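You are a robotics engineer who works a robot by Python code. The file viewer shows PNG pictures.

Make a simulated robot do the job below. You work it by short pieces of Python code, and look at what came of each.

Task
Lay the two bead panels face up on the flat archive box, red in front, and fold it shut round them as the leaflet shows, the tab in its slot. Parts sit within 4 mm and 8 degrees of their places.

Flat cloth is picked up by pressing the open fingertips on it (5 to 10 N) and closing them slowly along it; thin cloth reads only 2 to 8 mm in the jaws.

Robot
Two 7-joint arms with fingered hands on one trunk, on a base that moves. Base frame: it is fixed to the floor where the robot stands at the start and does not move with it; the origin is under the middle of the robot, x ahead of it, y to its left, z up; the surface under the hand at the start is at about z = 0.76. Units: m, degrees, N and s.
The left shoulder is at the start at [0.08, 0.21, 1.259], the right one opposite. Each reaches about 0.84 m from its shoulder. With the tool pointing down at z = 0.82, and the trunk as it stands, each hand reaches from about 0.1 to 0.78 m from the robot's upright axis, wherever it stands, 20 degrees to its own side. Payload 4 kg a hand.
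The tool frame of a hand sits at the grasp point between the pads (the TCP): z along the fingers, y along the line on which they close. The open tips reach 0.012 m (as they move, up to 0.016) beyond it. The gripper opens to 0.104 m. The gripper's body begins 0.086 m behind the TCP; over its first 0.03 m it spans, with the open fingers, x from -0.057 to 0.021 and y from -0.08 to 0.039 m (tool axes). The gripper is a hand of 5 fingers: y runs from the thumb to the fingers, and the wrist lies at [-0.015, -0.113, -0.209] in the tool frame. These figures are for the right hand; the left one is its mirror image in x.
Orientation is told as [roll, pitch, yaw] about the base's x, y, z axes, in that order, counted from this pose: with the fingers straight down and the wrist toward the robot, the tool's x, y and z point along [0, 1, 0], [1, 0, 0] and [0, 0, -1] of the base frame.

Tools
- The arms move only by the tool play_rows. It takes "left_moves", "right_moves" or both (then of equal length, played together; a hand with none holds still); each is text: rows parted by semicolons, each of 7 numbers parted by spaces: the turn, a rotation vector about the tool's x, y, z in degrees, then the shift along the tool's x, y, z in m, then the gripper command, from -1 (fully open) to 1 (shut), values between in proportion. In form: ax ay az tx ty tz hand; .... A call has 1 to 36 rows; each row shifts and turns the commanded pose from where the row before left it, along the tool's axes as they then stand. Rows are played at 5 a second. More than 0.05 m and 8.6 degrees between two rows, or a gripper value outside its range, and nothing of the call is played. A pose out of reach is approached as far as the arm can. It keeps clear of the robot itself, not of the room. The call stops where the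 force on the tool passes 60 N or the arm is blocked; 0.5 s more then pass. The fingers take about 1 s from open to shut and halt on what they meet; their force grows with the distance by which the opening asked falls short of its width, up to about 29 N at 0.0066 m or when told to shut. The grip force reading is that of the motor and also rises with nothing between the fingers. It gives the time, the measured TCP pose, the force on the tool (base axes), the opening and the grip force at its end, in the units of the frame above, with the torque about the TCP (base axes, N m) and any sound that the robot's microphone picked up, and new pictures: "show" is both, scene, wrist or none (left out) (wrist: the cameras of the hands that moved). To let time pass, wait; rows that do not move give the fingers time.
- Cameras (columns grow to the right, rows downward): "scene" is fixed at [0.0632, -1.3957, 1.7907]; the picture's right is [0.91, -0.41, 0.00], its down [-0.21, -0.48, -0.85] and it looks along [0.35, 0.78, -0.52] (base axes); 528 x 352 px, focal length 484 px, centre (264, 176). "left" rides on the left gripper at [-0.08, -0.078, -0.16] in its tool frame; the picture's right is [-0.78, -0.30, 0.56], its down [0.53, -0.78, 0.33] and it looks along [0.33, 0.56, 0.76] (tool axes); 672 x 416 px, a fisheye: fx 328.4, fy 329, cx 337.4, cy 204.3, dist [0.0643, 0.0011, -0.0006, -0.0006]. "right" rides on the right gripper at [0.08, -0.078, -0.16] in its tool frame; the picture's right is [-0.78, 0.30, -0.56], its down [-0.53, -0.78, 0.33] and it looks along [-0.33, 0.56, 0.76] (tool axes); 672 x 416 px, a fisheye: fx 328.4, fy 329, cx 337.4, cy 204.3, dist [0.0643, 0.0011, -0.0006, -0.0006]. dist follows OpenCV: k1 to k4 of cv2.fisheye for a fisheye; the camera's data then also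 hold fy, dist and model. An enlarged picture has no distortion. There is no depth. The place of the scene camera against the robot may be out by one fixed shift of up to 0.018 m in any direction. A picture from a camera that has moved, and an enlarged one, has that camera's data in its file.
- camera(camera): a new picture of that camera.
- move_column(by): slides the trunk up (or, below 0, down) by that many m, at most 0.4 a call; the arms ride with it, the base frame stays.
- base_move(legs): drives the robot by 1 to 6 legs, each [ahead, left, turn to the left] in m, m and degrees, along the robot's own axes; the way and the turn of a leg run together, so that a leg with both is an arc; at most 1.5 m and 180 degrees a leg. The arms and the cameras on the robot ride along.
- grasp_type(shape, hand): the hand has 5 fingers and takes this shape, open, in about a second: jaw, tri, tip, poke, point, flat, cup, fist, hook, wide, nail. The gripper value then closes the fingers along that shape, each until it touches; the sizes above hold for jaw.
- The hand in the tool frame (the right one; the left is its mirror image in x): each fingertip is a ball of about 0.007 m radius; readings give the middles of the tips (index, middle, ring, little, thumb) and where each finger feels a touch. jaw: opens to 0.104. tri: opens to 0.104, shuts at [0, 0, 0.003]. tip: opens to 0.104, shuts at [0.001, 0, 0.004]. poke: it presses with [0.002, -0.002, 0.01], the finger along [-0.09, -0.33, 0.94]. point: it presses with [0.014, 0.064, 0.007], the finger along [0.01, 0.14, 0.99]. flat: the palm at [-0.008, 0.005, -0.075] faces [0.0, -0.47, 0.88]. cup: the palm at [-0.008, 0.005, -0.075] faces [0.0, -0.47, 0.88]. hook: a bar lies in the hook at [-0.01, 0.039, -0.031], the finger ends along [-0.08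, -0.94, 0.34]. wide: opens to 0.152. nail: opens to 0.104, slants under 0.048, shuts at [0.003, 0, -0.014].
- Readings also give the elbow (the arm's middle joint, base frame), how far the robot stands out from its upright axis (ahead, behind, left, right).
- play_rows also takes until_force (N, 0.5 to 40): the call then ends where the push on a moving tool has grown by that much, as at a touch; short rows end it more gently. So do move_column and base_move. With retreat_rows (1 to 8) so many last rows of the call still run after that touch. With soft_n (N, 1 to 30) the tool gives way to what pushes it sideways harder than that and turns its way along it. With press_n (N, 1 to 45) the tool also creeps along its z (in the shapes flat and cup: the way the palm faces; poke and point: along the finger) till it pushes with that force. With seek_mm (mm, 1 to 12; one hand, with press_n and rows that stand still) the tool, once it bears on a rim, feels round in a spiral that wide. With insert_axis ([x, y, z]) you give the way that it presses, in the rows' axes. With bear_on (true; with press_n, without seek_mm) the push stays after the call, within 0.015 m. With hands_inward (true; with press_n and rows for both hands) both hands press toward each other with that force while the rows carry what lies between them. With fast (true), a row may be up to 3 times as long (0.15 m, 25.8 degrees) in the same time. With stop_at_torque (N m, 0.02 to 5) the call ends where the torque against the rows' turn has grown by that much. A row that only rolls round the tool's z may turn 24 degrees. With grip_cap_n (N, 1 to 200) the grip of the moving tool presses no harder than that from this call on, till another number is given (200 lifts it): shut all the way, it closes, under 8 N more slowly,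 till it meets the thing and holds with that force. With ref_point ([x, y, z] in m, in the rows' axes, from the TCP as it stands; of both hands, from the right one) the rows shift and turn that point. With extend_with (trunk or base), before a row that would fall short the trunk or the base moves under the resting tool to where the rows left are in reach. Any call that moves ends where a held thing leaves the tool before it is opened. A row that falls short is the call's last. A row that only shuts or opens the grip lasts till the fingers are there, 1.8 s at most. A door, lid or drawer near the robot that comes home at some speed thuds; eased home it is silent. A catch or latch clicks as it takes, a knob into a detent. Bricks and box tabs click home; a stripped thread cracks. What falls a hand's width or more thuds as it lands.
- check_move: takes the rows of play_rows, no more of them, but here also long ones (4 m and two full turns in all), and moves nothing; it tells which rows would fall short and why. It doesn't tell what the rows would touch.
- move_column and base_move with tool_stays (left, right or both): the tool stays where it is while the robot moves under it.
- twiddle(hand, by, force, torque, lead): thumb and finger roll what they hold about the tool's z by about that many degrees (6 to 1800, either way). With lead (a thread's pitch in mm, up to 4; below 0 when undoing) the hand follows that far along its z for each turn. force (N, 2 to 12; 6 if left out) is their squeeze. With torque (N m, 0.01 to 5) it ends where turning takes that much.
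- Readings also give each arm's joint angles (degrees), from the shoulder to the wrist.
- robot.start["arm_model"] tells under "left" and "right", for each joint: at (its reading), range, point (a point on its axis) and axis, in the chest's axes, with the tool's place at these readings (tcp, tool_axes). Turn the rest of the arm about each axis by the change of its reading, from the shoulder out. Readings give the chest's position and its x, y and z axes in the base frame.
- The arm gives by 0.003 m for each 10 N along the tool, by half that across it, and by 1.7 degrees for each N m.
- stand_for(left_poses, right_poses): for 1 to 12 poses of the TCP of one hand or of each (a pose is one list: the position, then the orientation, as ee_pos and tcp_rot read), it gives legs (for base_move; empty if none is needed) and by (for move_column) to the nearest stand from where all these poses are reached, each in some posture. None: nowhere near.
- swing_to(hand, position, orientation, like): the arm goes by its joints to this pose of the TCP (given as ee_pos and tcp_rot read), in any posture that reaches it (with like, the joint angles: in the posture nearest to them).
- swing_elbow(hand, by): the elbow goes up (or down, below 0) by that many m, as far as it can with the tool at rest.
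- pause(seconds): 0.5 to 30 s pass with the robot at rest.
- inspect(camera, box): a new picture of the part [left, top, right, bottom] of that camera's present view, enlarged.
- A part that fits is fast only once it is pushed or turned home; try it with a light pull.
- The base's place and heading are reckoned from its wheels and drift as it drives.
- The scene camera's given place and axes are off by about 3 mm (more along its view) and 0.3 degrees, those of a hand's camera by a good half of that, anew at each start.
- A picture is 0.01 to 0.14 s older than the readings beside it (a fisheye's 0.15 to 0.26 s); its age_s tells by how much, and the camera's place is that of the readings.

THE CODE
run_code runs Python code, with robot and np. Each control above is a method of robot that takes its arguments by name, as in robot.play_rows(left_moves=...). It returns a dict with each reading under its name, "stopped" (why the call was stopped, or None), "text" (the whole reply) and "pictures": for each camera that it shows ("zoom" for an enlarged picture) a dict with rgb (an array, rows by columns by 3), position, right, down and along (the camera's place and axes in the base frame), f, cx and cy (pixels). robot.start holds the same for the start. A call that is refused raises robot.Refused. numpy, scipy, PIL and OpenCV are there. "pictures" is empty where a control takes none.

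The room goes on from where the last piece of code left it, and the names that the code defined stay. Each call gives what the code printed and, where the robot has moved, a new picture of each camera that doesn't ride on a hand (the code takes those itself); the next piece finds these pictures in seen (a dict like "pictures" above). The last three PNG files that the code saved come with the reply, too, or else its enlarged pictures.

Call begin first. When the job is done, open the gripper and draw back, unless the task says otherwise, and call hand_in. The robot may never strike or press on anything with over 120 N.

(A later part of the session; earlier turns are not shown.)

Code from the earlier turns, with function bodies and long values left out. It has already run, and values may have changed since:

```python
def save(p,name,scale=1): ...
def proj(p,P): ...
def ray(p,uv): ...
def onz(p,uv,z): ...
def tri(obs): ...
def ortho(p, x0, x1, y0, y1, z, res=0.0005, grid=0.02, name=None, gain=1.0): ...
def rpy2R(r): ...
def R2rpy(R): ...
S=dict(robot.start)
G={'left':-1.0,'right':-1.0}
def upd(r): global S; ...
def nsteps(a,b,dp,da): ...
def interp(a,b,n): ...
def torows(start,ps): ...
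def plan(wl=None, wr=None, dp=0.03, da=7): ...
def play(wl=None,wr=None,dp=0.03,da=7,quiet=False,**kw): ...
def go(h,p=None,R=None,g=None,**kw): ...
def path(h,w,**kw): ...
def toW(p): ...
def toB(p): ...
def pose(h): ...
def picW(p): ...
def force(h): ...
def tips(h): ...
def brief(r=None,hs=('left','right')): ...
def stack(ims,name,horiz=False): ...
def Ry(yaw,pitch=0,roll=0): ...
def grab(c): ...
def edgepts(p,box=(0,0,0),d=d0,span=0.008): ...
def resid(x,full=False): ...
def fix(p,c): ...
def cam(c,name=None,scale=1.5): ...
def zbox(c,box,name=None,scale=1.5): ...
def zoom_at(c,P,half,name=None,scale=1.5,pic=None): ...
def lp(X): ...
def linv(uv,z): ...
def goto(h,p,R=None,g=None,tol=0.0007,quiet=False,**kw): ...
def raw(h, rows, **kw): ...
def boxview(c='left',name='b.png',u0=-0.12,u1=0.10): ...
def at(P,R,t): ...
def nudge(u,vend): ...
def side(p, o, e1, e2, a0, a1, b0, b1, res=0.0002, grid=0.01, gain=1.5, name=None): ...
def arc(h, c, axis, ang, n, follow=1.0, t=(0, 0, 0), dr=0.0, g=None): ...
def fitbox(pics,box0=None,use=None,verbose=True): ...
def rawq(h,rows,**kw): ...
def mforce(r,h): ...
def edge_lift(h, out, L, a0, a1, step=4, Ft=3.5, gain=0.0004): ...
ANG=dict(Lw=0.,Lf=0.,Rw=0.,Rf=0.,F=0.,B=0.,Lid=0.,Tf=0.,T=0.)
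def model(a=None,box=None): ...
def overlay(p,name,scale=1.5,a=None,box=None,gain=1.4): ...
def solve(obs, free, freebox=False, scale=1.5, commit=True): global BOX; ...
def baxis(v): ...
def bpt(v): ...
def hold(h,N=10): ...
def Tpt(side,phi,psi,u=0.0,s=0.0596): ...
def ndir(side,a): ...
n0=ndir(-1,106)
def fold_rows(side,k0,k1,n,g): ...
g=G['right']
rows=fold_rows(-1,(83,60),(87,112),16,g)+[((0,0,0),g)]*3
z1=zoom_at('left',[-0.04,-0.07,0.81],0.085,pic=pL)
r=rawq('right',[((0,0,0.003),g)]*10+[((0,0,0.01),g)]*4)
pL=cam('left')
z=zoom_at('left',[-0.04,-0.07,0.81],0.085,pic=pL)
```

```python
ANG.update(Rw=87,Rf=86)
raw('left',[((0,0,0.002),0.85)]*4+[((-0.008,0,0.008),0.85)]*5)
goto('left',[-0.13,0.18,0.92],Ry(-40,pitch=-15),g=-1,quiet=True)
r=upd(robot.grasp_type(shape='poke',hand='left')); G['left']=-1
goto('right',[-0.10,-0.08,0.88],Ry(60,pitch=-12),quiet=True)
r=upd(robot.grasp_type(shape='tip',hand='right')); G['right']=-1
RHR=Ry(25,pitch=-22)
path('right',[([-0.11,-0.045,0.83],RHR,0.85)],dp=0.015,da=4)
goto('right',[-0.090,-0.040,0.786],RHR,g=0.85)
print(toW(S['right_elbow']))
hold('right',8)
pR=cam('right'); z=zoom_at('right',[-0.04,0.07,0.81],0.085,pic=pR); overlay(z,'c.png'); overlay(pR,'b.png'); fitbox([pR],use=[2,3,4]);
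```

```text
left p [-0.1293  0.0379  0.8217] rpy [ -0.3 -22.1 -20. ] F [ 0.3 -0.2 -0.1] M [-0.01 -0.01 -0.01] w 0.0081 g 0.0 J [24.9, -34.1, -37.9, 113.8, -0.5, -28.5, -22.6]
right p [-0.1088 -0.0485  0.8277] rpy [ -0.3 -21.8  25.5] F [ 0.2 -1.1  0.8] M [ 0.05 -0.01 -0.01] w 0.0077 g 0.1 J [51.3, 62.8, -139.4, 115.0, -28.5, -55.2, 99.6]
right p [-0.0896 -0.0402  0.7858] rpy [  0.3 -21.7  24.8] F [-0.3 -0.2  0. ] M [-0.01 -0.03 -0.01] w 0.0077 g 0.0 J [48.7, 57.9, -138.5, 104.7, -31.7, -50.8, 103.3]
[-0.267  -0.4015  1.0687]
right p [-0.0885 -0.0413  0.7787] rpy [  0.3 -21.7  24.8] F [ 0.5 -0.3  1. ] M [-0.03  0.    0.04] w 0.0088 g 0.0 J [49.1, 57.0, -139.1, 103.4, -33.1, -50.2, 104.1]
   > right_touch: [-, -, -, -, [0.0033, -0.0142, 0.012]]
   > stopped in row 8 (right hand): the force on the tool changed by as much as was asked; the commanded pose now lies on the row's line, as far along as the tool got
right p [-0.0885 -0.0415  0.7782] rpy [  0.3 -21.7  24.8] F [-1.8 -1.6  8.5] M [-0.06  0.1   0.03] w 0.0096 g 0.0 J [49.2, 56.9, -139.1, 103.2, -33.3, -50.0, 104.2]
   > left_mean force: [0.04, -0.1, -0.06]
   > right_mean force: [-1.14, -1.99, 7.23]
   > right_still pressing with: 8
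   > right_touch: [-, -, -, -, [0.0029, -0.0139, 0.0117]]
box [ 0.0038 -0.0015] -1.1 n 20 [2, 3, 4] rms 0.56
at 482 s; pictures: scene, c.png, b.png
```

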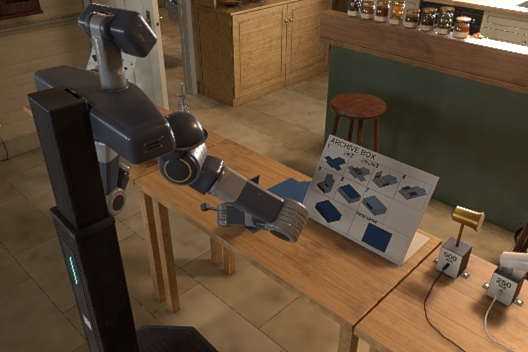

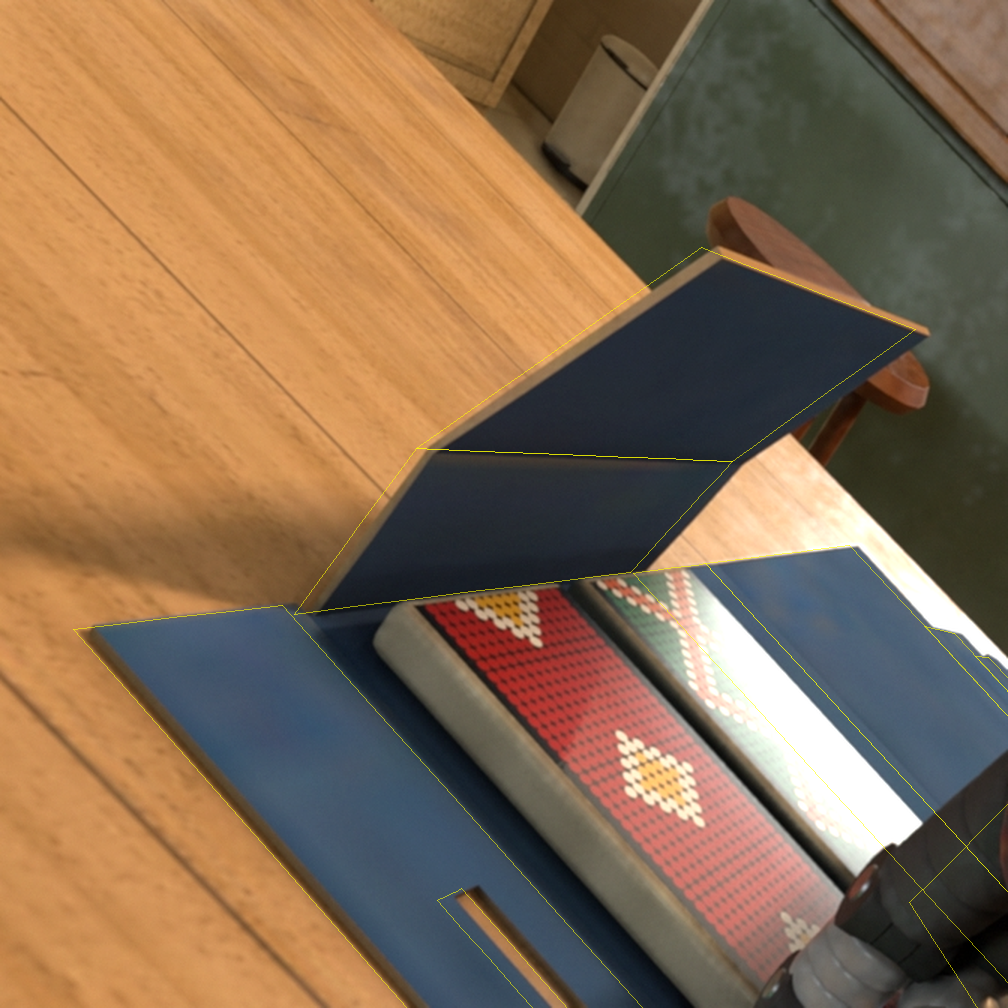

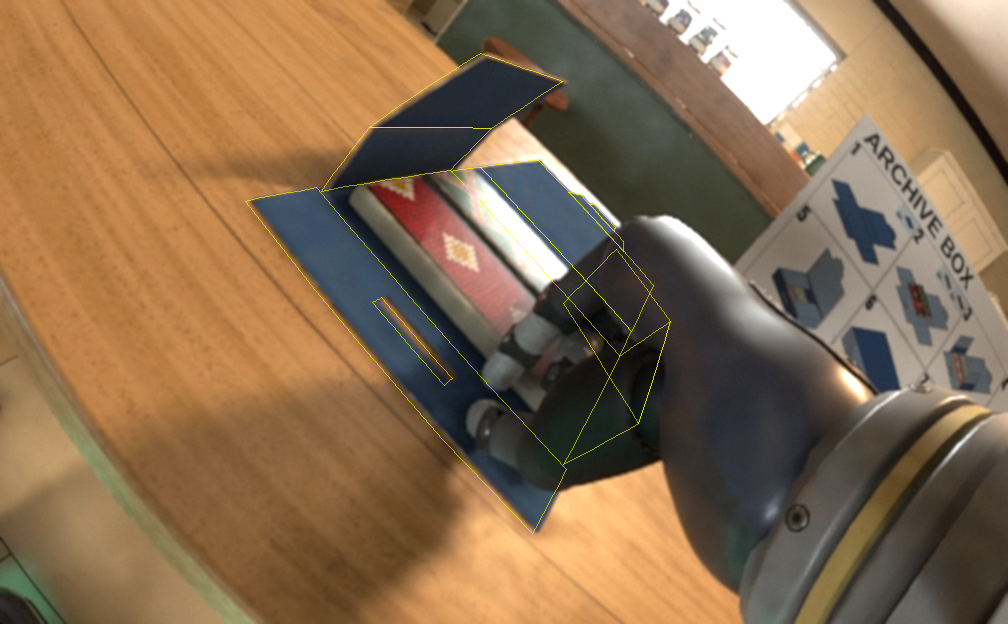

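```python
solve([(z,{'Lw0f':(314,612),'Lw1f':(428,451),'Lf1f':(717,253),'Lf1b':(929,332),'F1l':(90,630),'Lw1b':(742,464)})],['Lw','Lf'],True)
tpl=np.array(S['left_fingertips'][0]); print(S['left_fingertips'])
R=Ry(-91,pitch=0); T0=Tpt(1,ANG['Lw'],ANG['Lf'])
go('left',at(T0+[0,0.02,0.05],R,tpl),R,quiet=True)
goto('left',at(T0+ndir(1,104)*0.013,R,tpl),R)
pR=cam('right'); z=zoom_at('right',T0,0.06,pic=pR); 
side(z,[tips('left')[0][0],0,0],[0,-1,0],[0,0,1],-0.10,-0.02,0.83,0.90,res=0.0001,name='c.png',gain=1.5); print(T0,tips('left')[0])
```

```text
{'Lw': 94.5, 'Lf': 13.6} box [ 0.0037 -0.003 ] -1.61 res mm [0.8 0.5 0.5 1.4 0.8 0.4]
[[-0.0031, 0.0009, 0.0023], [0.0096, -0.0041, -0.0468], [0.0249, -0.007, -0.0544], [0.0371, -0.0091, -0.0615], [-0.0062, -0.0036, -0.0414]]
left p [0.0094 0.0605 0.8789] rpy [  0.3  -0.1 -91. ] F [ 0.3 -0.   0.2] M [0.02 0.   0.02] w 0.0001 g 0.1 J [2.1, 40.0, -14.1, 69.8, 46.2, -98.2, -70.2]
   > right_still pressing with: 8
   > right_touch: [-, -, -, -, [0.0037, -0.0151, 0.0126]]
[0.0056 0.0634 0.862 ] [0.0063 0.0596 0.8766]
at 486 s; pictures: scene, c.png
```

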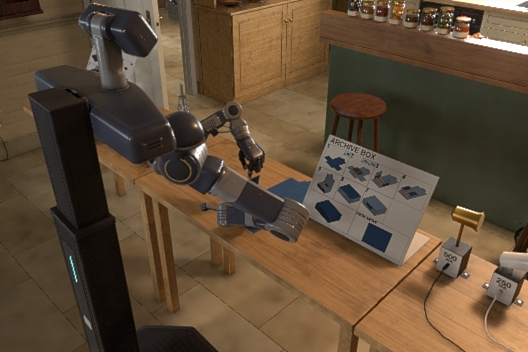

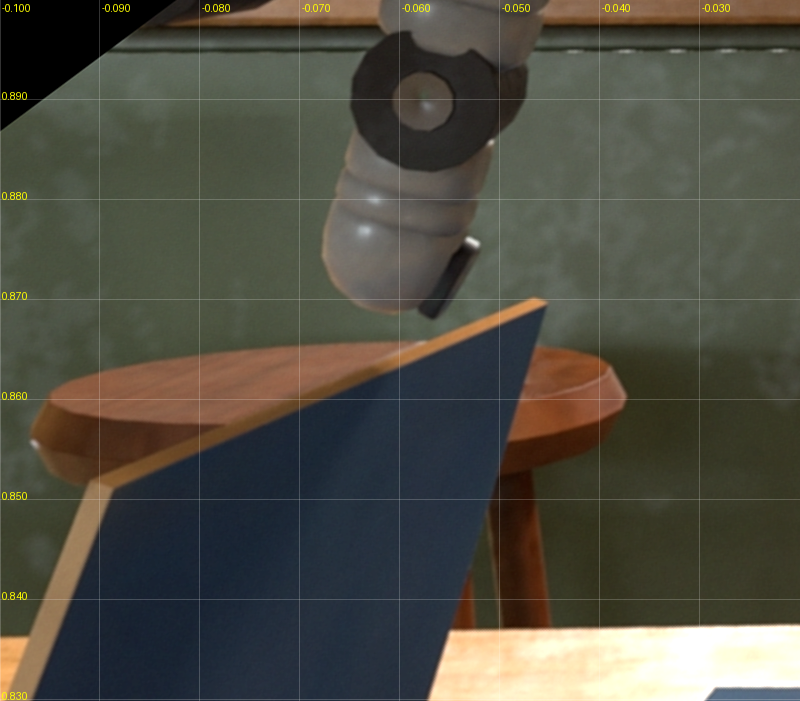

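```python
g=G['left']
r=raw('left',[(-ndir(1,102)*0.001,g)]*16,until_force=1.5)
rows=fold_rows(1,(94.5,13.6),(84,35),6,g)+fold_rows(1,(84,35),(67,66),10,g)+[((0,0,0),g)]*3
r=rawq('left',rows); brief(r,['left'])
pR=cam('right'); z=zoom_at('right',[-0.04,0.07,0.81],0.085,pic=pR); overlay(z,'c.png',a=dict(Lw=67,Lf=66));
```

```text
left p [0.0067 0.0635 0.8702] rpy [  0.3  -0.1 -91. ] F [-1.1 -0.2  1.8] M [-0.01 -0.01  0.  ] w 0.0001 g 0.1 J [2.5, 39.1, -14.1, 69.6, 46.1, -97.7, -71.2]
   > left_touch: [[-0.0019, -0.0003, 0.0088], -, -, -, -]
   > right_still pressing with: 8
   > right_touch: [-, -, -, -, [0.0033, -0.0155, 0.0124]]
   > stopped in row 10 (left hand): the force on the tool changed by as much as was asked; the commanded pose now lies on the row's line, as far along as the tool got
left p [0.0079 0.0602 0.856 ] rpy [  0.4  -0.2 -91. ] F [ 1.1 -1.4  2.5] M [ 0.03  0.01 -0.05] w 0.0001 g 0.1 J [2.2, 38.2, -14.3, 68.1, 45.7, -95.6, -72.6]
   > left_mean force: [0.16, -0.93, 3.71]
   > left_touch: [[-0.002, -0.0036, 0.0072], -, -, -, -]
   > right_mean force: [1.26, 0.51, 6.42]
   > right_still pressing with: 8
   > right_touch: [-, -, -, -, [0.0042, -0.0154, 0.0122]]
at 493 s; pictures: scene, c.png
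```

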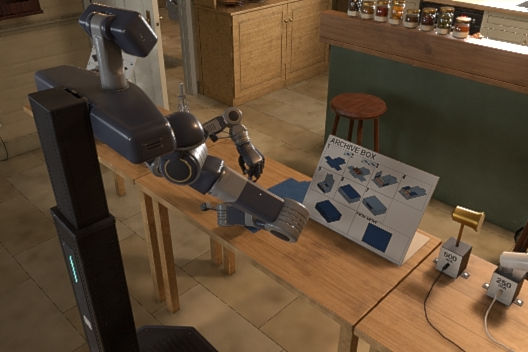

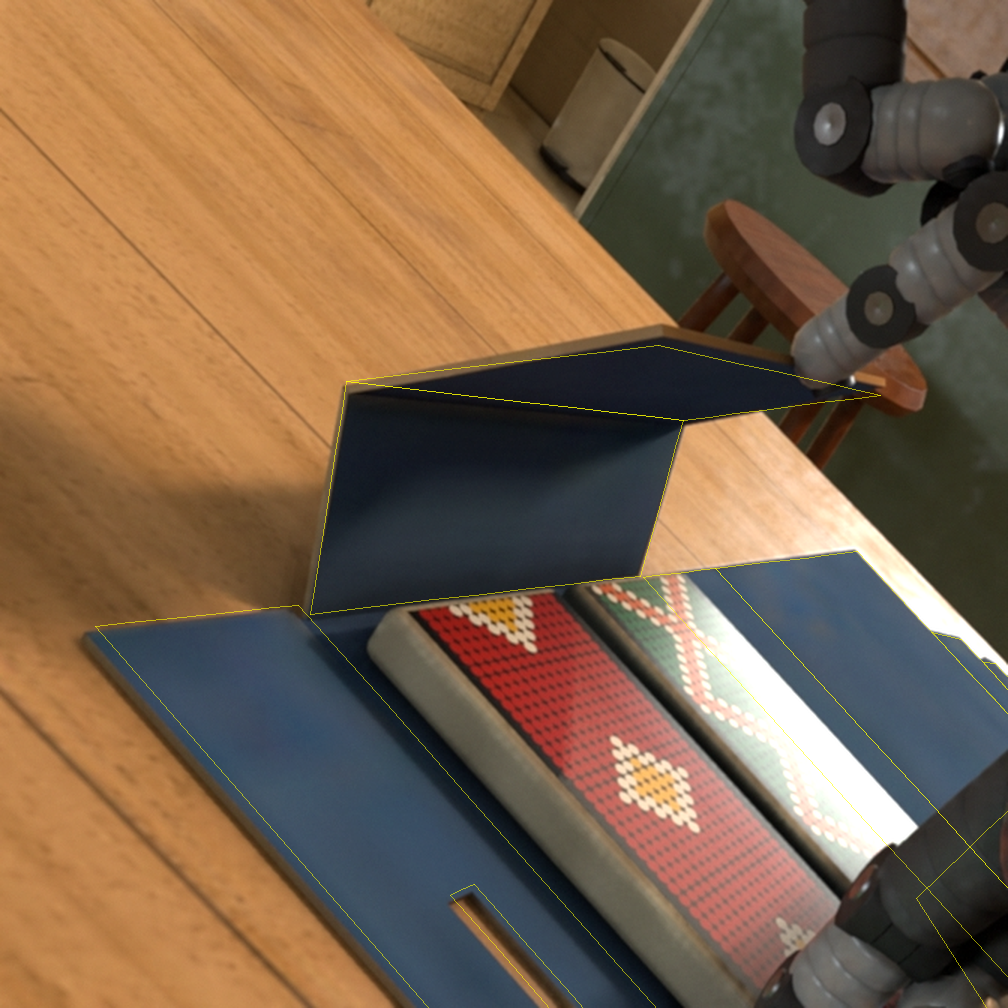

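```python
rows=fold_rows(1,(67,66),(78,85),7,g)+fold_rows(1,(78,85),(87,116),10,g)+[((0,0,0),g)]*3
r=rawq('left',rows); brief(r,['left'])
pR=cam('right'); z=zoom_at('right',[-0.04,0.07,0.81],0.085,pic=pR); overlay(z,'c.png',a=dict(Lw=88,Lf=113));
```

```text
left p [0.0074 0.0322 0.7903] rpy [  0.   -0.1 -91. ] F [-0.9 -0.6  0.7] M [-0.02 -0.02  0.02] w 0.0001 g 0.1 J [-1.5, 35.9, -15.3, 58.8, 44.9, -84.6, -76.9]
   > left_mean force: [0.18, -1.15, 0.78]
   > left_touch: [[-0.0019, -0.0023, 0.0083], -, -, -, -]
   > right_mean force: [0.42, 0.77, 7.25]
   > right_still pressing with: 8
   > right_touch: [-, -, -, -, [0.0028, -0.0149, 0.0121]]
at 497 s; pictures: scene, c.png
```

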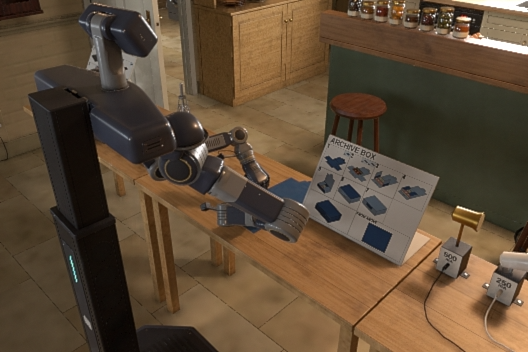

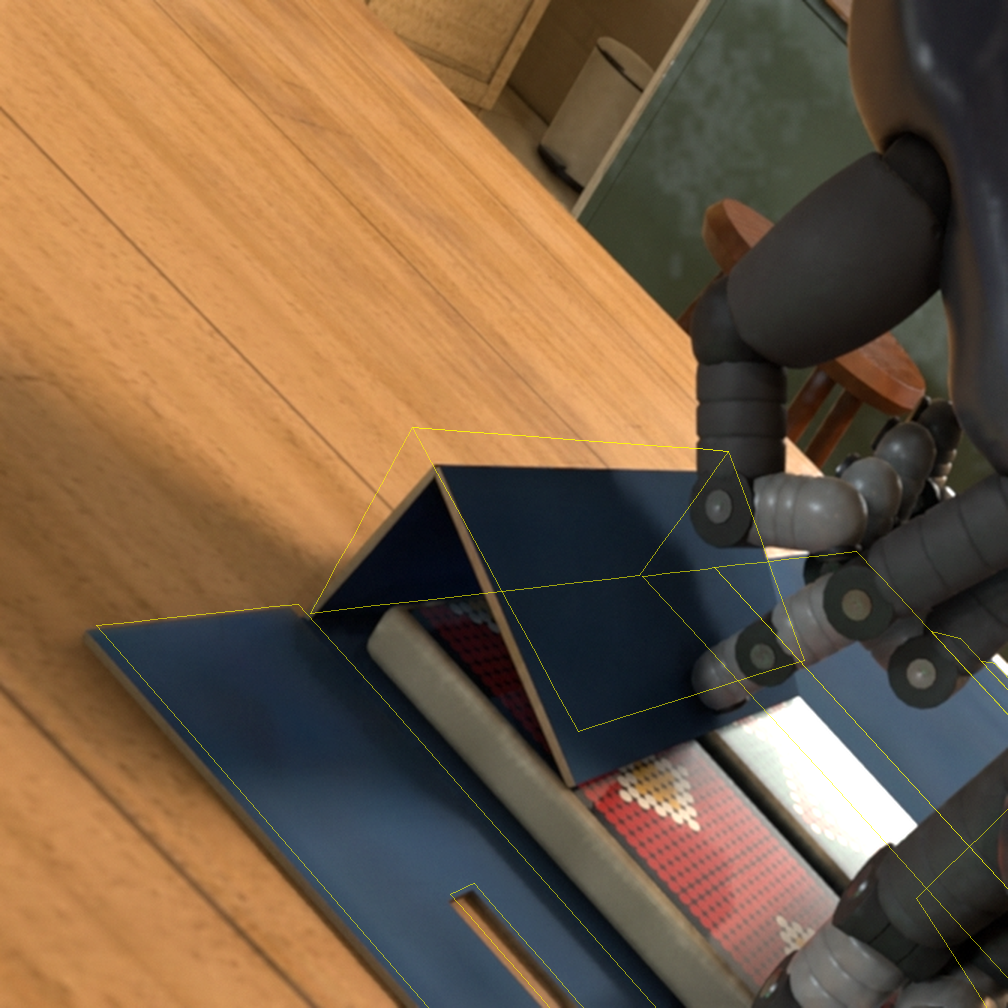

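```python
solve([(z,{'Lw0f':(311,612),'Lw1f':(436,468),'Lf1f':(571,785),'Lf1b':(799,698)})],['Lw','Lf'],True,commit=False)
r=rawq('left',[((0,0.002,0.00062),g)]*11+[((0,0,0),g)]*3); brief(r,['left'])
pR=cam('right'); z=zoom_at('right',[-0.04,0.07,0.81],0.085,pic=pR); overlay(z,'c.png',a=dict(Lw=90,Lf=114));
```

```text
{'Lw': 99.8, 'Lf': 109.2} box [ 0.0022 -0.0034] -1.9 res mm [0.8 0.8 0.5 0.2]
left p [0.0064 0.0552 0.798 ] rpy [  0.   -0.1 -91. ] F [-0.4 -1.   1.9] M [-0.01  0.    0.01] w 0.0001 g 0.0 J [1.3, 35.2, -14.8, 61.2, 44.9, -87.8, -78.2]
   > left_mean force: [0.6, -1.39, 1.08]
   > left_touch: [[-0.0052, -0.0002, 0.0095], -, -, -, -]
   > right_mean force: [0.99, 0.28, 7.1]
   > right_still pressing with: 8
   > right_touch: [-, -, -, -, [0.0029, -0.0145, 0.0122]]
at 500 s; pictures: scene, c.png
```

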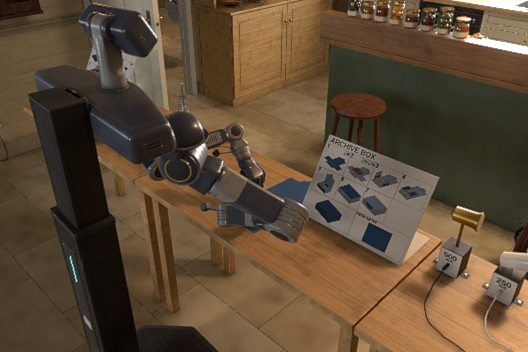

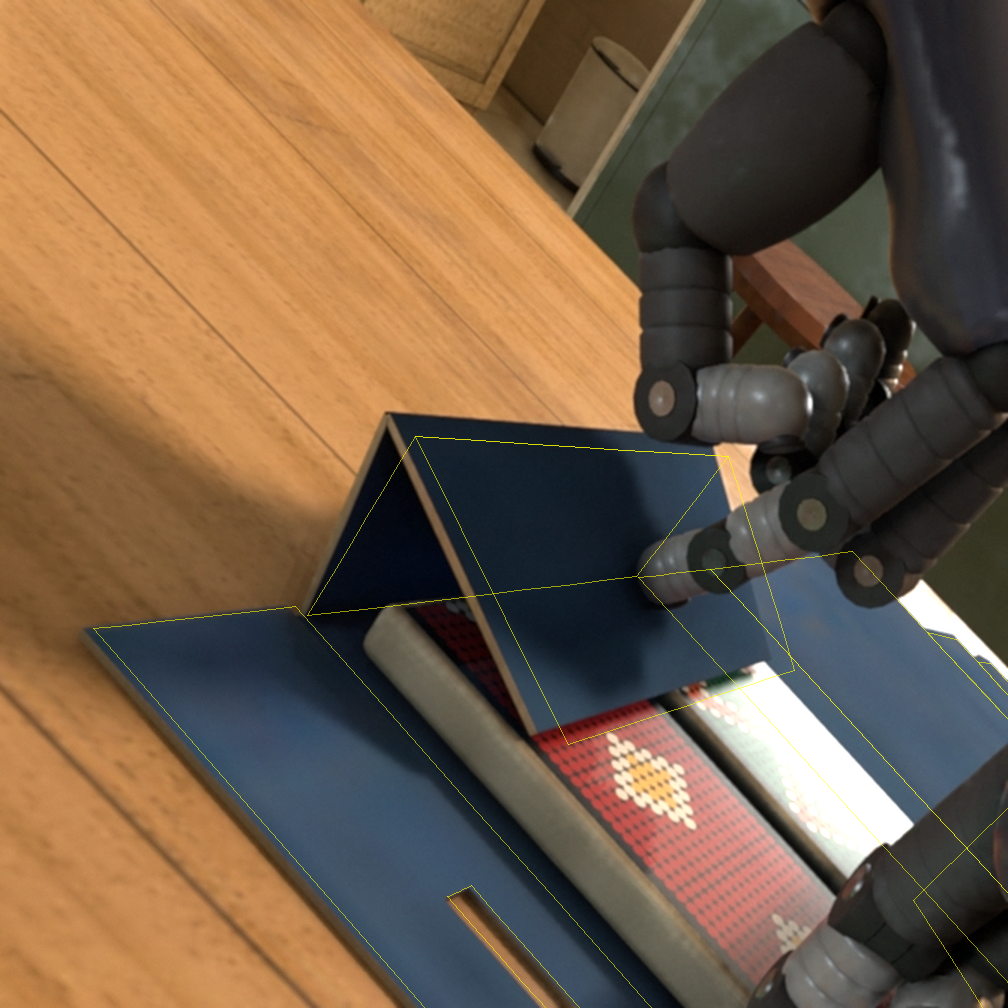

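```python
solve([(z,{'Lw0f':(306,615),'Lw1f':(388,416),'Lf1f':(531,734),'Lf1b':(764,663)})],['Lw','Lf'],True,commit=False)
r=rawq('left',[((0,-0.0005,0.003),g)]*10+[((0,0,0.01),g)]*4); brief(r,['left'])
robot.pause(seconds=5)
pR=cam('right'); z=zoom_at('right',[-0.04,0.07,0.81],0.085,pic=pR); overlay(z,'c.png',a=dict(Lw=90,Lf=90));
```

```text
{'Lw': 83.0, 'Lf': 125.4} box [ 0.0028 -0.003 ] -1.5 res mm [0.5 0.6 0.5 0.4]
left p [0.0071 0.0496 0.8651] rpy [  0.   -0.1 -91. ] F [ 0.5 -0.2 -0.7] M [0.   0.   0.03] w 0.0001 g 0.2 J [0.9, 39.0, -14.3, 69.0, 45.7, -96.1, -70.3]
   > right_still pressing with: 8
   > right_touch: [-, -, -, -, [0.0038, -0.0152, 0.0123]]
at 509 s; pictures: scene, c.png
```

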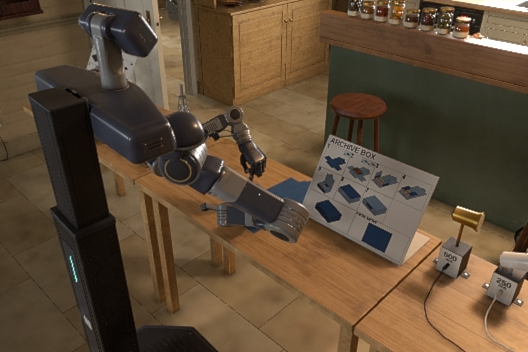

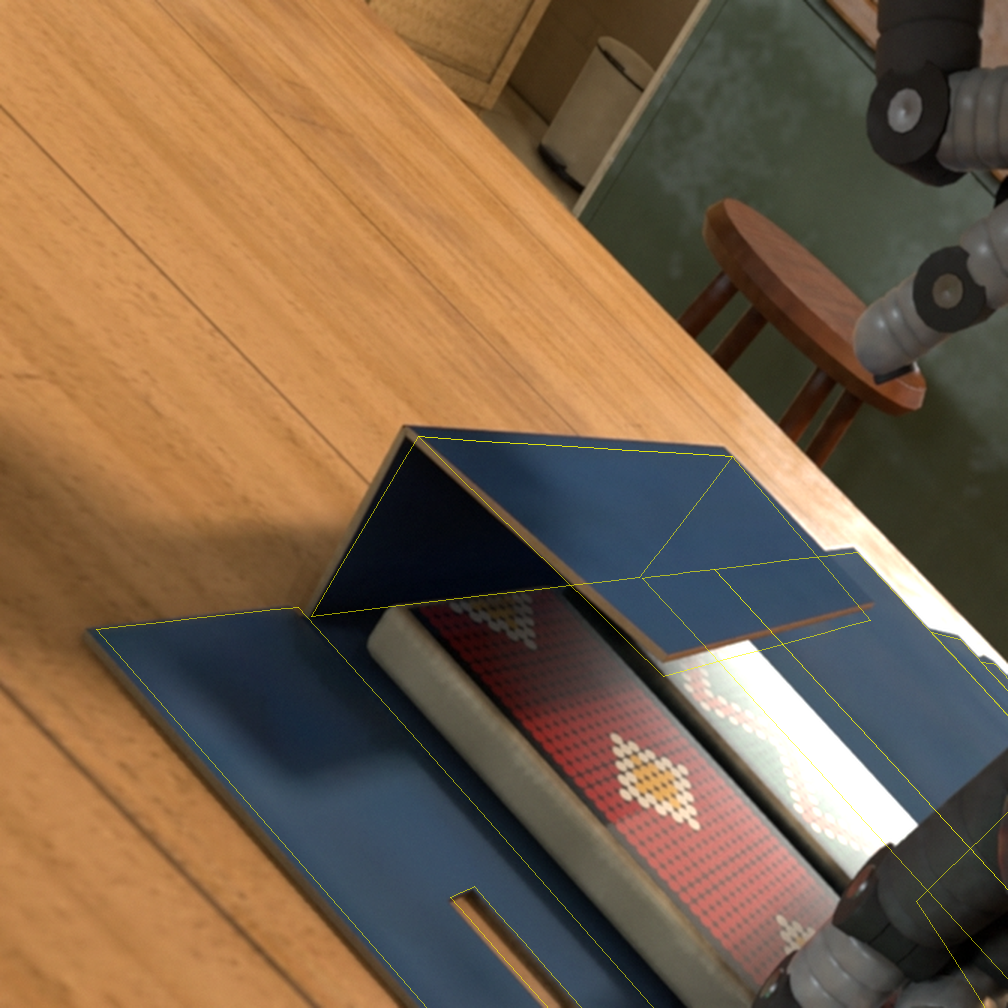

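```python
solve([(z,{'Lw0f':(311,615),'Lw1f':(408,429),'Lf1f':(667,657),'Lf1b':(872,604)})],['Lw','Lf'],True)
raw('right',[((0,0,0.002),0.85)]*4+[((-0.008,0,0.008),0.85)]*4)
goto('right',[-0.15,-0.02,0.83],Ry(0,pitch=-25),g=-1)
r=upd(robot.grasp_type(shape='nail',hand='right')); G['right']=-1
go('right',g=-0.2,quiet=True)
goto('left',[0.06,0.05,0.89],Ry(-90,pitch=-5),quiet=True)
r=upd(robot.grasp_type(shape='tip',hand='left')); G['left']=-1
go('left',g=0.85,quiet=True)
goto('left',[0.10,0.0,0.82],Ry(-90,pitch=-3),g=0.85)
pL=cam('left'); overlay(pL,'a.png'); fitbox([pL],use=[2,3,4,5,6,7,8]); pR=cam('right'); overlay(pR,'b.png'); fitbox([pR],use=[2,3,4]);
z=zoom_at('right',[-0.04,0.0,0.79],0.11,pic=pR); overlay(z,'c.png');
print(S['right_fingertips'],toW(S['right_elbow']),toW(S['left_elbow']))
```

```text
{'Lw': 87.6, 'Lf': 89.4} box [ 0.004  -0.0026] -1.27 res mm [0.3 0.4 0.3 0. ]
right p [-0.1212 -0.0421  0.8171] rpy [  0.2 -21.7  24.8] F [ 1.1  0.4 -0.4] M [0. 0. 0.] w 0.0095 g 0.2 J [52.6, 59.1, -141.6, 114.3, -31.5, -56.6, 99.5]
right p [-0.1498 -0.0176  0.8284] rpy [  0.1 -24.8  -0.2] F [ 0.3  0.4 -0.7] M [ 0.02  0.03 -0.06] w 0.0941 g 0.0 J [47.2, 32.5, -136.5, 112.4, -40.2, -91.8, 93.5]
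left p [0.0993 0.0008 0.8192] rpy [  0.   -3.2 -90.2] F [0.1 0.1 0.1] M [ 0.01 -0.    0.01] w 0.0087 g 0.0 J [-7.8, 59.1, -11.1, 24.6, 49.8, -76.9, -84.9]
box [ 0.0003 -0.0028] -0.88 n 25 [2, 4, 5, 6] rms 0.35
box [ 0.0004 -0.0035] -1.12 n 24 [2, 3, 4] rms 0.11
[[0.0012, 0.037, -0.0023], [-0.0092, -0.0037, -0.0472], [-0.0247, -0.0066, -0.0549], [-0.0368, -0.0076, -0.0608], [-0.0015, -0.0395, -0.0043]] [-0.3163 -0.3347  0.964 ] [-0.1785  0.1942  1.0375]
at 526 s; pictures: scene, a.png, b.png, c.png
```

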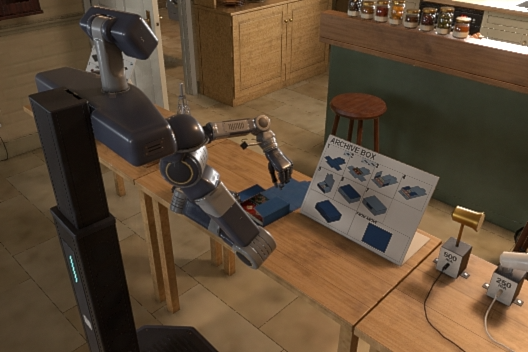

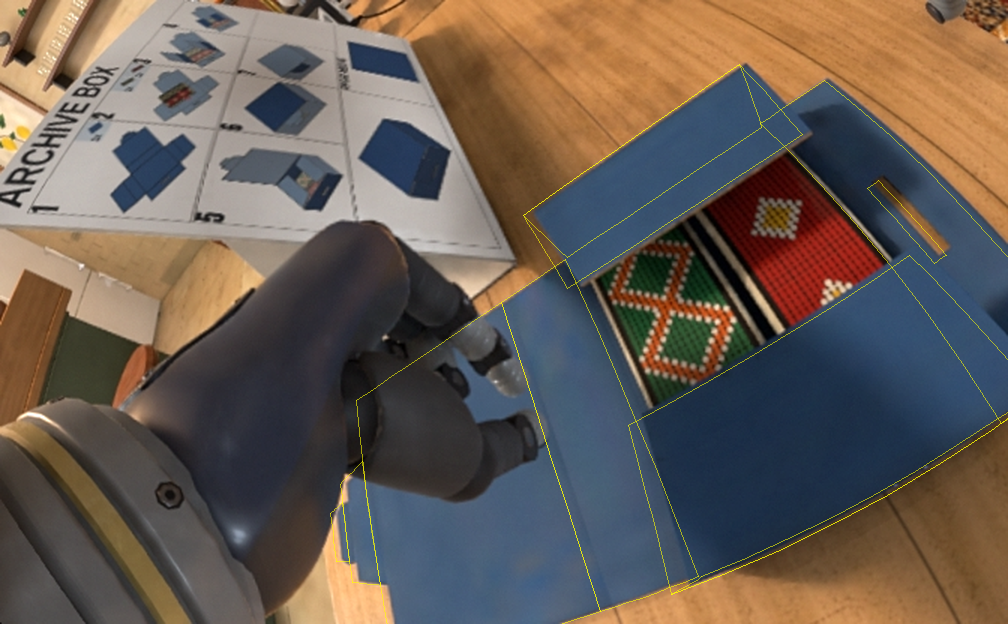

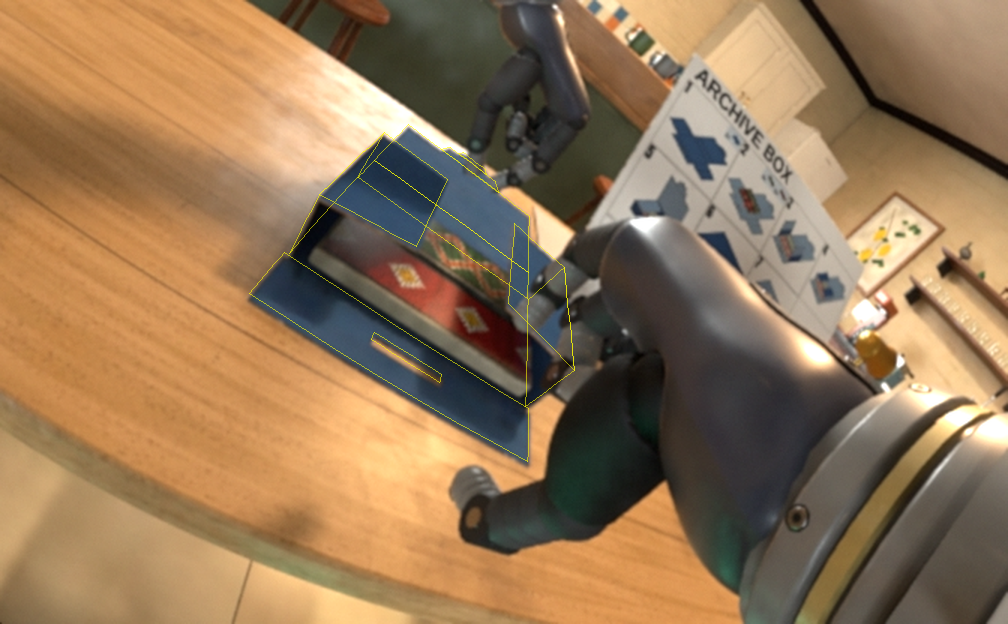

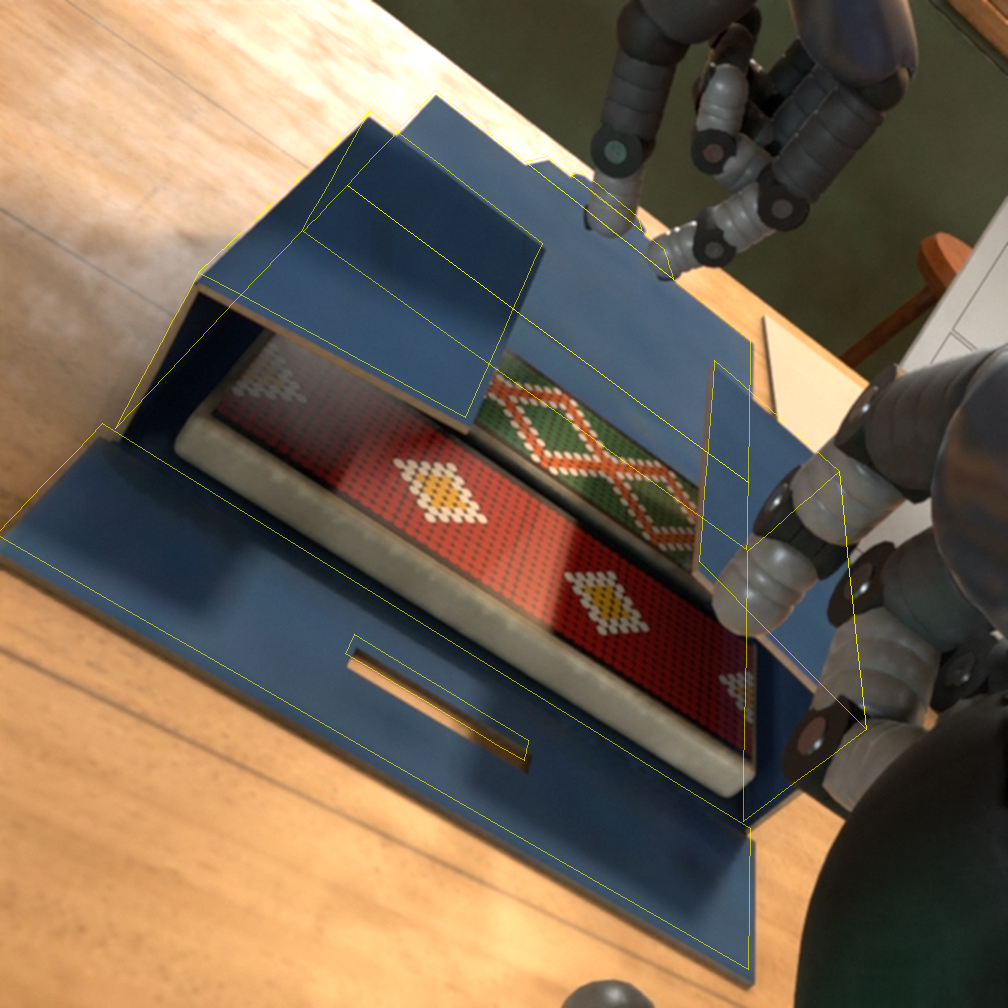

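```python
BOX=np.array([0.0004,-0.003,np.radians(-1.0)])
goto('left',[0.090,-0.003,0.785],Ry(-90,pitch=-8),g=0.85)
hold('left',18)
gr=-0.2; RR=Ry(-1,pitch=-25); tt=np.array(S['right_fingertips'][4])
goto('right',at([-0.128,-0.003,0.783],RR,tt),RR,g=gr)
print(tips('right'),toW(S['right_elbow']))
r=raw('right',[((0,0,-0.0015),gr)]*16,until_force=2.0)
dn=[float(k) for k in pose('right')[1].T@[0,0,-1]]
r=raw('right',[((0,0,0),gr)]*4,press_n=4,insert_axis=dn)
print(tips('right')[[0,4]])
pR=cam('right'); z=zoom_at('right',tips('right')[4],0.04,'c.png',pic=pR)
```

```text
left p [ 0.0923 -0.0026  0.7856] rpy [ -0.1  -8.  -89.7] F [-0.3 -0.3  0.5] M [ 0.01  0.03 -0.02] w 0.0087 g 0.0 J [-7.5, 56.4, -8.0, 20.8, 53.3, -73.1, -91.9]
left p [ 0.0911 -0.0035  0.7766] rpy [ -0.2  -8.  -89.7] F [ 0.2 -0.1  0.3] M [-0.   -0.01  0.  ] w 0.0086 g 0.1 J [-7.8, 57.1, -7.6, 17.7, 53.6, -71.7, -93.8]
   > stopped in row 11 (left hand): the force on the tool changed by as much as was asked; the commanded pose now lies on the row's line, as far along as the tool got
left p [ 0.0915 -0.0036  0.7759] rpy [  0.   -7.8 -89.6] F [-5.5  3.2 18.9] M [0.27 0.16 0.01] w 0.0066 g 0.1 J [-8.1, 59.1, -7.3, 13.7, 53.9, -70.6, -95.2]
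   > left_mean force: [-3.76, 2.84, 16.12]
   > left_still pressing with: 18
   > left_touch: [-, -, -, -, [-0.0053, -0.0144, 0.0117]]
   > right_mean force: [0.09, -0.1, -0.08]
right p [-0.0905 -0.0027  0.7971] rpy [  0.1 -25.1  -1.1] F [ 0.1 -0.8  0.3] M [-0.01 -0.02  0.01] w 0.0625 g 0.1 J [41.8, 28.5, -121.6, 99.2, -38.5, -79.6, 91.4]
   > left_still pressing with: 18
   > left_touch: [-, -, -, -, [-0.003, -0.015, 0.0119]]
[[-0.058  -0.0021  0.8149]
 [-0.1141 -0.0115  0.8383]
 [-0.1203 -0.0269  0.844 ]
 [-0.1239 -0.039   0.8489]
 [-0.1282 -0.0035  0.7842]] [-0.324  -0.3097  0.954 ]
right p [-0.0901 -0.002   0.7794] rpy [  0.1 -25.1  -1.1] F [-0.  -0.1  1.1] M [-0.01  0.01  0.01] w 0.0625 g 0.0 J [41.9, 28.2, -122.6, 96.7, -39.3, -78.3, 93.6]
   > left_still pressing with: 18
   > left_touch: [-, -, -, -, [-0.004, -0.0153, 0.0114]]
   > right_touch: [-, -, -, -, [-0.0031, -0.0388, 0.006]]
   > stopped in row 11 (right hand): the force on the tool changed by as much as was asked; the commanded pose now lies on the row's line, as far along as the tool got
right p [-0.0913 -0.0013  0.782 ] rpy [  0.1 -24.8  -1.1] F [-0.4  1.   3.5] M [-0.    0.15 -0.04] w 0.0624 g 0.0 J [42.0, 28.2, -122.6, 96.6, -39.1, -78.1, 93.7]
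   > left_mean force: [-5.08, -0.36, 17.98]
   > left_still pressing with: 18
   > left_touch: [-, -, -, -, [-0.0038, -0.0153, 0.012]]
   > right_mean force: [-0.7, 0.31, 3.19]
   > right_touch: [-, -, -, -, [-0.0031, -0.0379, 0.0051]]
[[-0.0587 -0.0007  0.7996]
 [-0.128  -0.0004  0.769 ]]
at 539 s; pictures: scene, c.png
```

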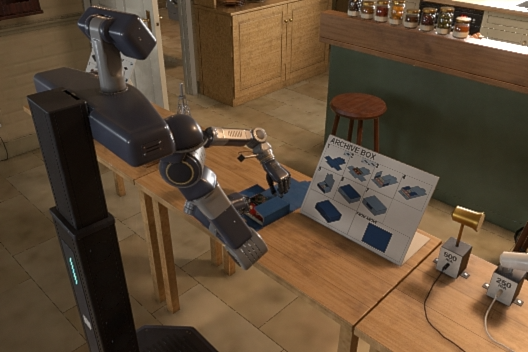

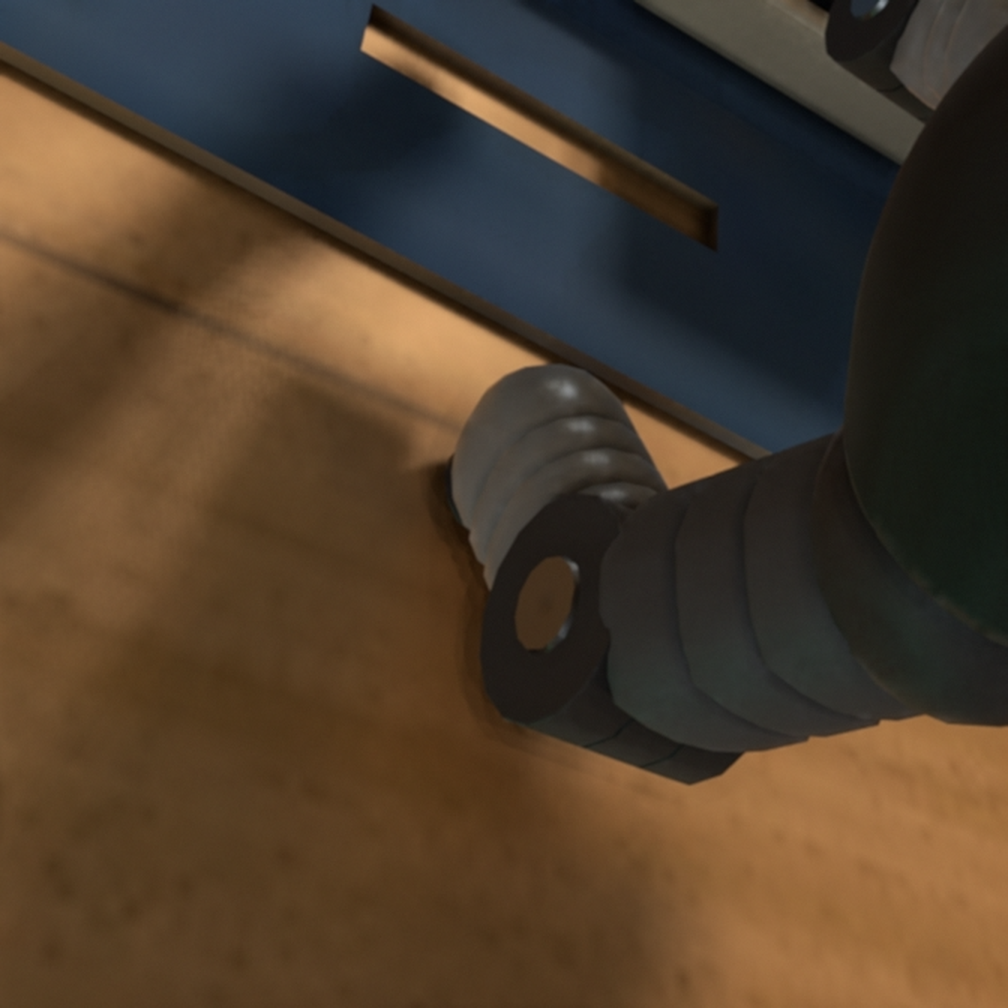

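```python
for i in range(12):
    r=rawq('right',[((0.001,0,0),gr)]*2+[((0,0,0),gr)]*3,press_n=4,insert_axis=dn); F=mforce(r,'right'); print(tips('right')[4],F,r.get('right_touch'))
    if F[0]<-5.5: break
r=rawq('right',[((0.0005,0,0.0007),gr),((0,0,0.0007),gr)]+[((0,0,0),gr)]*3); print(mforce(r,'right'),pose('right')[0])
a=edge_lift('right',baxis([-1,0,0]),0.0445,0,24,Ft=8.5,gain=0.00025)
pR=cam('right'); z=zoom_at('right',[-0.09,0.0,0.78],0.08,pic=pR); overlay(z,'c.png',a=dict(F=24));
```

```text
[-0.1279 -0.0014  0.7695] [-1.3906  0.7289  5.33  ] [None, None, None, None, [-0.0041, -0.0403, 0.0062]]
[-0.1241 -0.0014  0.7679] [-1.4073 -0.0775  3.5   ] [None, None, None, None, [-0.0036, -0.0397, 0.0052]]
[-0.1212 -0.0002  0.769 ] [-1.7805 -0.1529  4.71  ] [None, None, None, None, [-0.0037, -0.0393, 0.0052]]
[-0.1204 -0.0016  0.7695] [-1.5938  0.0271  3.96  ] [None, None, None, None, [-0.0036, -0.0391, 0.0054]]
[-0.1185 -0.0006  0.769 ] [-1.4608  0.1724  4.46  ] [None, None, None, None, [-0.0042, -0.0385, 0.0059]]
[-0.1159 -0.0016  0.7696] [-1.1802 -0.5963  3.93  ] [None, None, None, None, [-0.004, -0.0388, 0.0059]]
[-0.1139 -0.0021  0.7693] [-1.6501  0.5521  4.32  ] [None, None, None, None, [-0.0043, -0.0387, 0.0053]]
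[-0.1121 -0.0005  0.7686] [-1.2234  0.3145  4.04  ] [None, None, None, None, [-0.0047, -0.0385, 0.0054]]
[-0.1124 -0.0016  0.7692] [-3.8394 -0.3498  4.17  ] [None, None, None, None, [-0.0027, -0.0405, 0.0061]]
[-0.1121 -0.      0.7693] [-5.9359 -0.2494  3.61  ] [None, None, None, None, [-0.0039, -0.0402, 0.0052]]
[-4.991  -0.7976  0.09  ] [-0.0718  0.0002  0.7814]
4 axial 4.5 trans -0.2 corr 0.0 [-0.0729 -0.0006  0.784 ] [None, None, None, None, [-0.0029, -0.0403, 0.0047]]
8 axial 5.6 trans -1.0 corr -1.0 [-0.0706 -0.0013  0.7866] [None, None, None, None, [-0.0036, -0.0406, 0.0055]]
12 axial 7.3 trans -1.5 corr -0.7 [-0.0706  0.0001  0.7897] [None, None, None, None, [-0.0044, -0.0409, 0.0055]]
16 axial 8.6 trans -1.7 corr -0.3 [-0.069  -0.0021  0.7921] [None, None, None, None, [-0.0038, -0.0391, 0.0044]]
20 axial 7.5 trans -2.0 corr 0.0 [-0.0683 -0.001   0.7952] [None, None, None, None, [-0.0032, -0.0398, 0.0059]]
24 axial 9.1 trans -2.4 corr -0.2 [-0.0677 -0.0007  0.8   ] [None, None, None, None, [-0.0039, -0.038, 0.0056]]
at 561 s; pictures: scene, c.png
```

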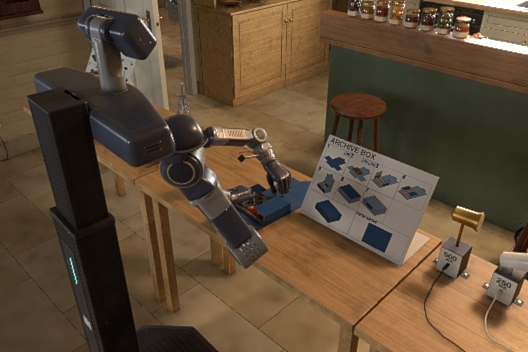

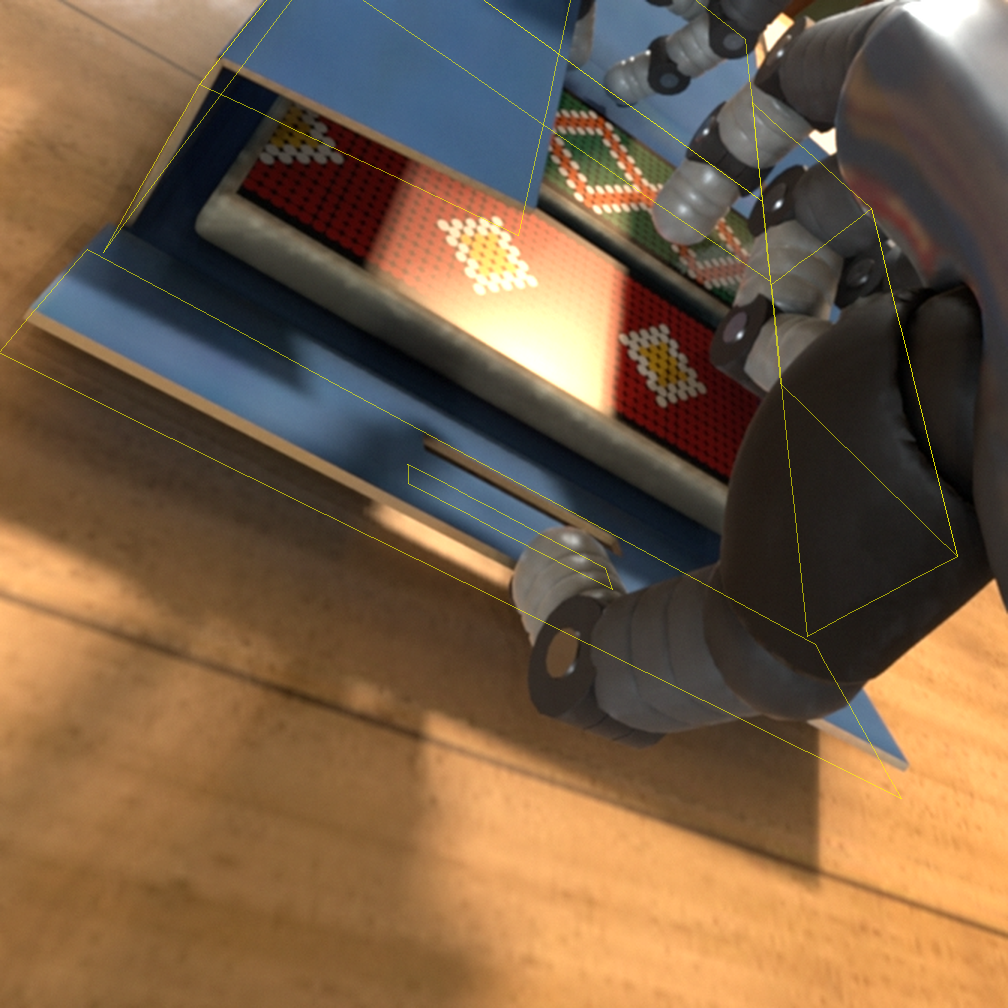

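```python
a=edge_lift('right',baxis([-1,0,0]),0.0445,24,72,Ft=8.5,gain=0.00025)
brief(None)
pR=cam('right'); z=zoom_at('right',[-0.07,0.0,0.78],0.085,pic=pR); overlay(z,'c.png',a=dict(F=72));
pL=cam('left'); fitbox([pL],box0=BOX+[0.004,0,0],use=[5,6,7,8,9]); overlay(pL,'a.png',a=dict(F=72));
```

```text
28 axial 8.0 trans -2.1 corr 0.0 [-0.0661 -0.0008  0.8024] [None, None, None, None, [-0.0042, -0.0392, 0.0042]]
32 axial 5.5 trans -1.9 corr -0.1 [-0.0653 -0.0011  0.8041] [None, None, None, None, [-0.003, -0.0389, 0.0057]]
36 axial 6.8 trans -1.5 corr -0.7 [-0.0627 -0.0012  0.8077] [None, None, None, None, [-0.0036, -0.0401, 0.0063]]
40 axial 8.5 trans -1.6 corr -0.4 [-0.0593 -0.0004  0.8115] [None, None, None, None, [-0.0034, -0.0395, 0.0053]]
44 axial 8.7 trans -1.7 corr 0.0 [-0.0571 -0.0008  0.8124] [None, None, None, None, [-0.005, -0.0395, 0.0048]]
48 axial 8.2 trans -1.5 corr 0.1 [-0.0554 -0.0021  0.8164] [None, None, None, None, [-0.0032, -0.0391, 0.0059]]
52 axial 8.0 trans -0.8 corr -0.1 [-0.0527 -0.0015  0.8168] [None, None, None, None, [-0.0033, -0.0399, 0.0054]]
56 axial 6.8 trans -1.5 corr -0.1 [-0.0493 -0.0009  0.8196] [None, None, None, None, [-0.0039, -0.0379, 0.0043]]
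60 axial 6.0 trans -1.2 corr -0.4 [-0.0471 -0.0017  0.8199] [None, None, None, None, [-0.0037, -0.0403, 0.0051]]
64 axial 7.5 trans -1.0 corr -0.6 [-0.0435 -0.0027  0.8237] [None, None, None, None, [-0.0027, -0.04, 0.0062]]
68 axial 7.7 trans -0.9 corr -0.2 [-0.0395 -0.0021  0.8247] [None, None, None, None, [-0.0032, -0.0383, 0.0058]]
72 axial 6.9 trans -0.8 corr -0.2 [-0.0372 -0.002   0.8244] [None, None, None, None, [-0.0045, -0.0389, 0.0052]]
left p [ 0.0956 -0.0033  0.7757] rpy [  0.6  -8.1 -89.7] F [ 3.7  0.9 20.5] M [ 0.25  0.02 -0.01] w 0.0057 g 0.0 J [-8.3, 59.6, -7.1, 12.7, 54.0, -69.8, -96.1]
right p [-0.0372 -0.002   0.8244] rpy [ -0.  -24.6  -0.9] F [-3.   1.3  6.1] M [ 0.03  0.27 -0.04] w 0.0624 g 0.0 J [35.8, 30.3, -105.8, 98.4, -31.5, -74.6, 82.2]
box [ 0.0069 -0.0052] -1.69 n 5 [6, 7] rms 0.09
at 577 s; pictures: scene, c.png, a.png
```

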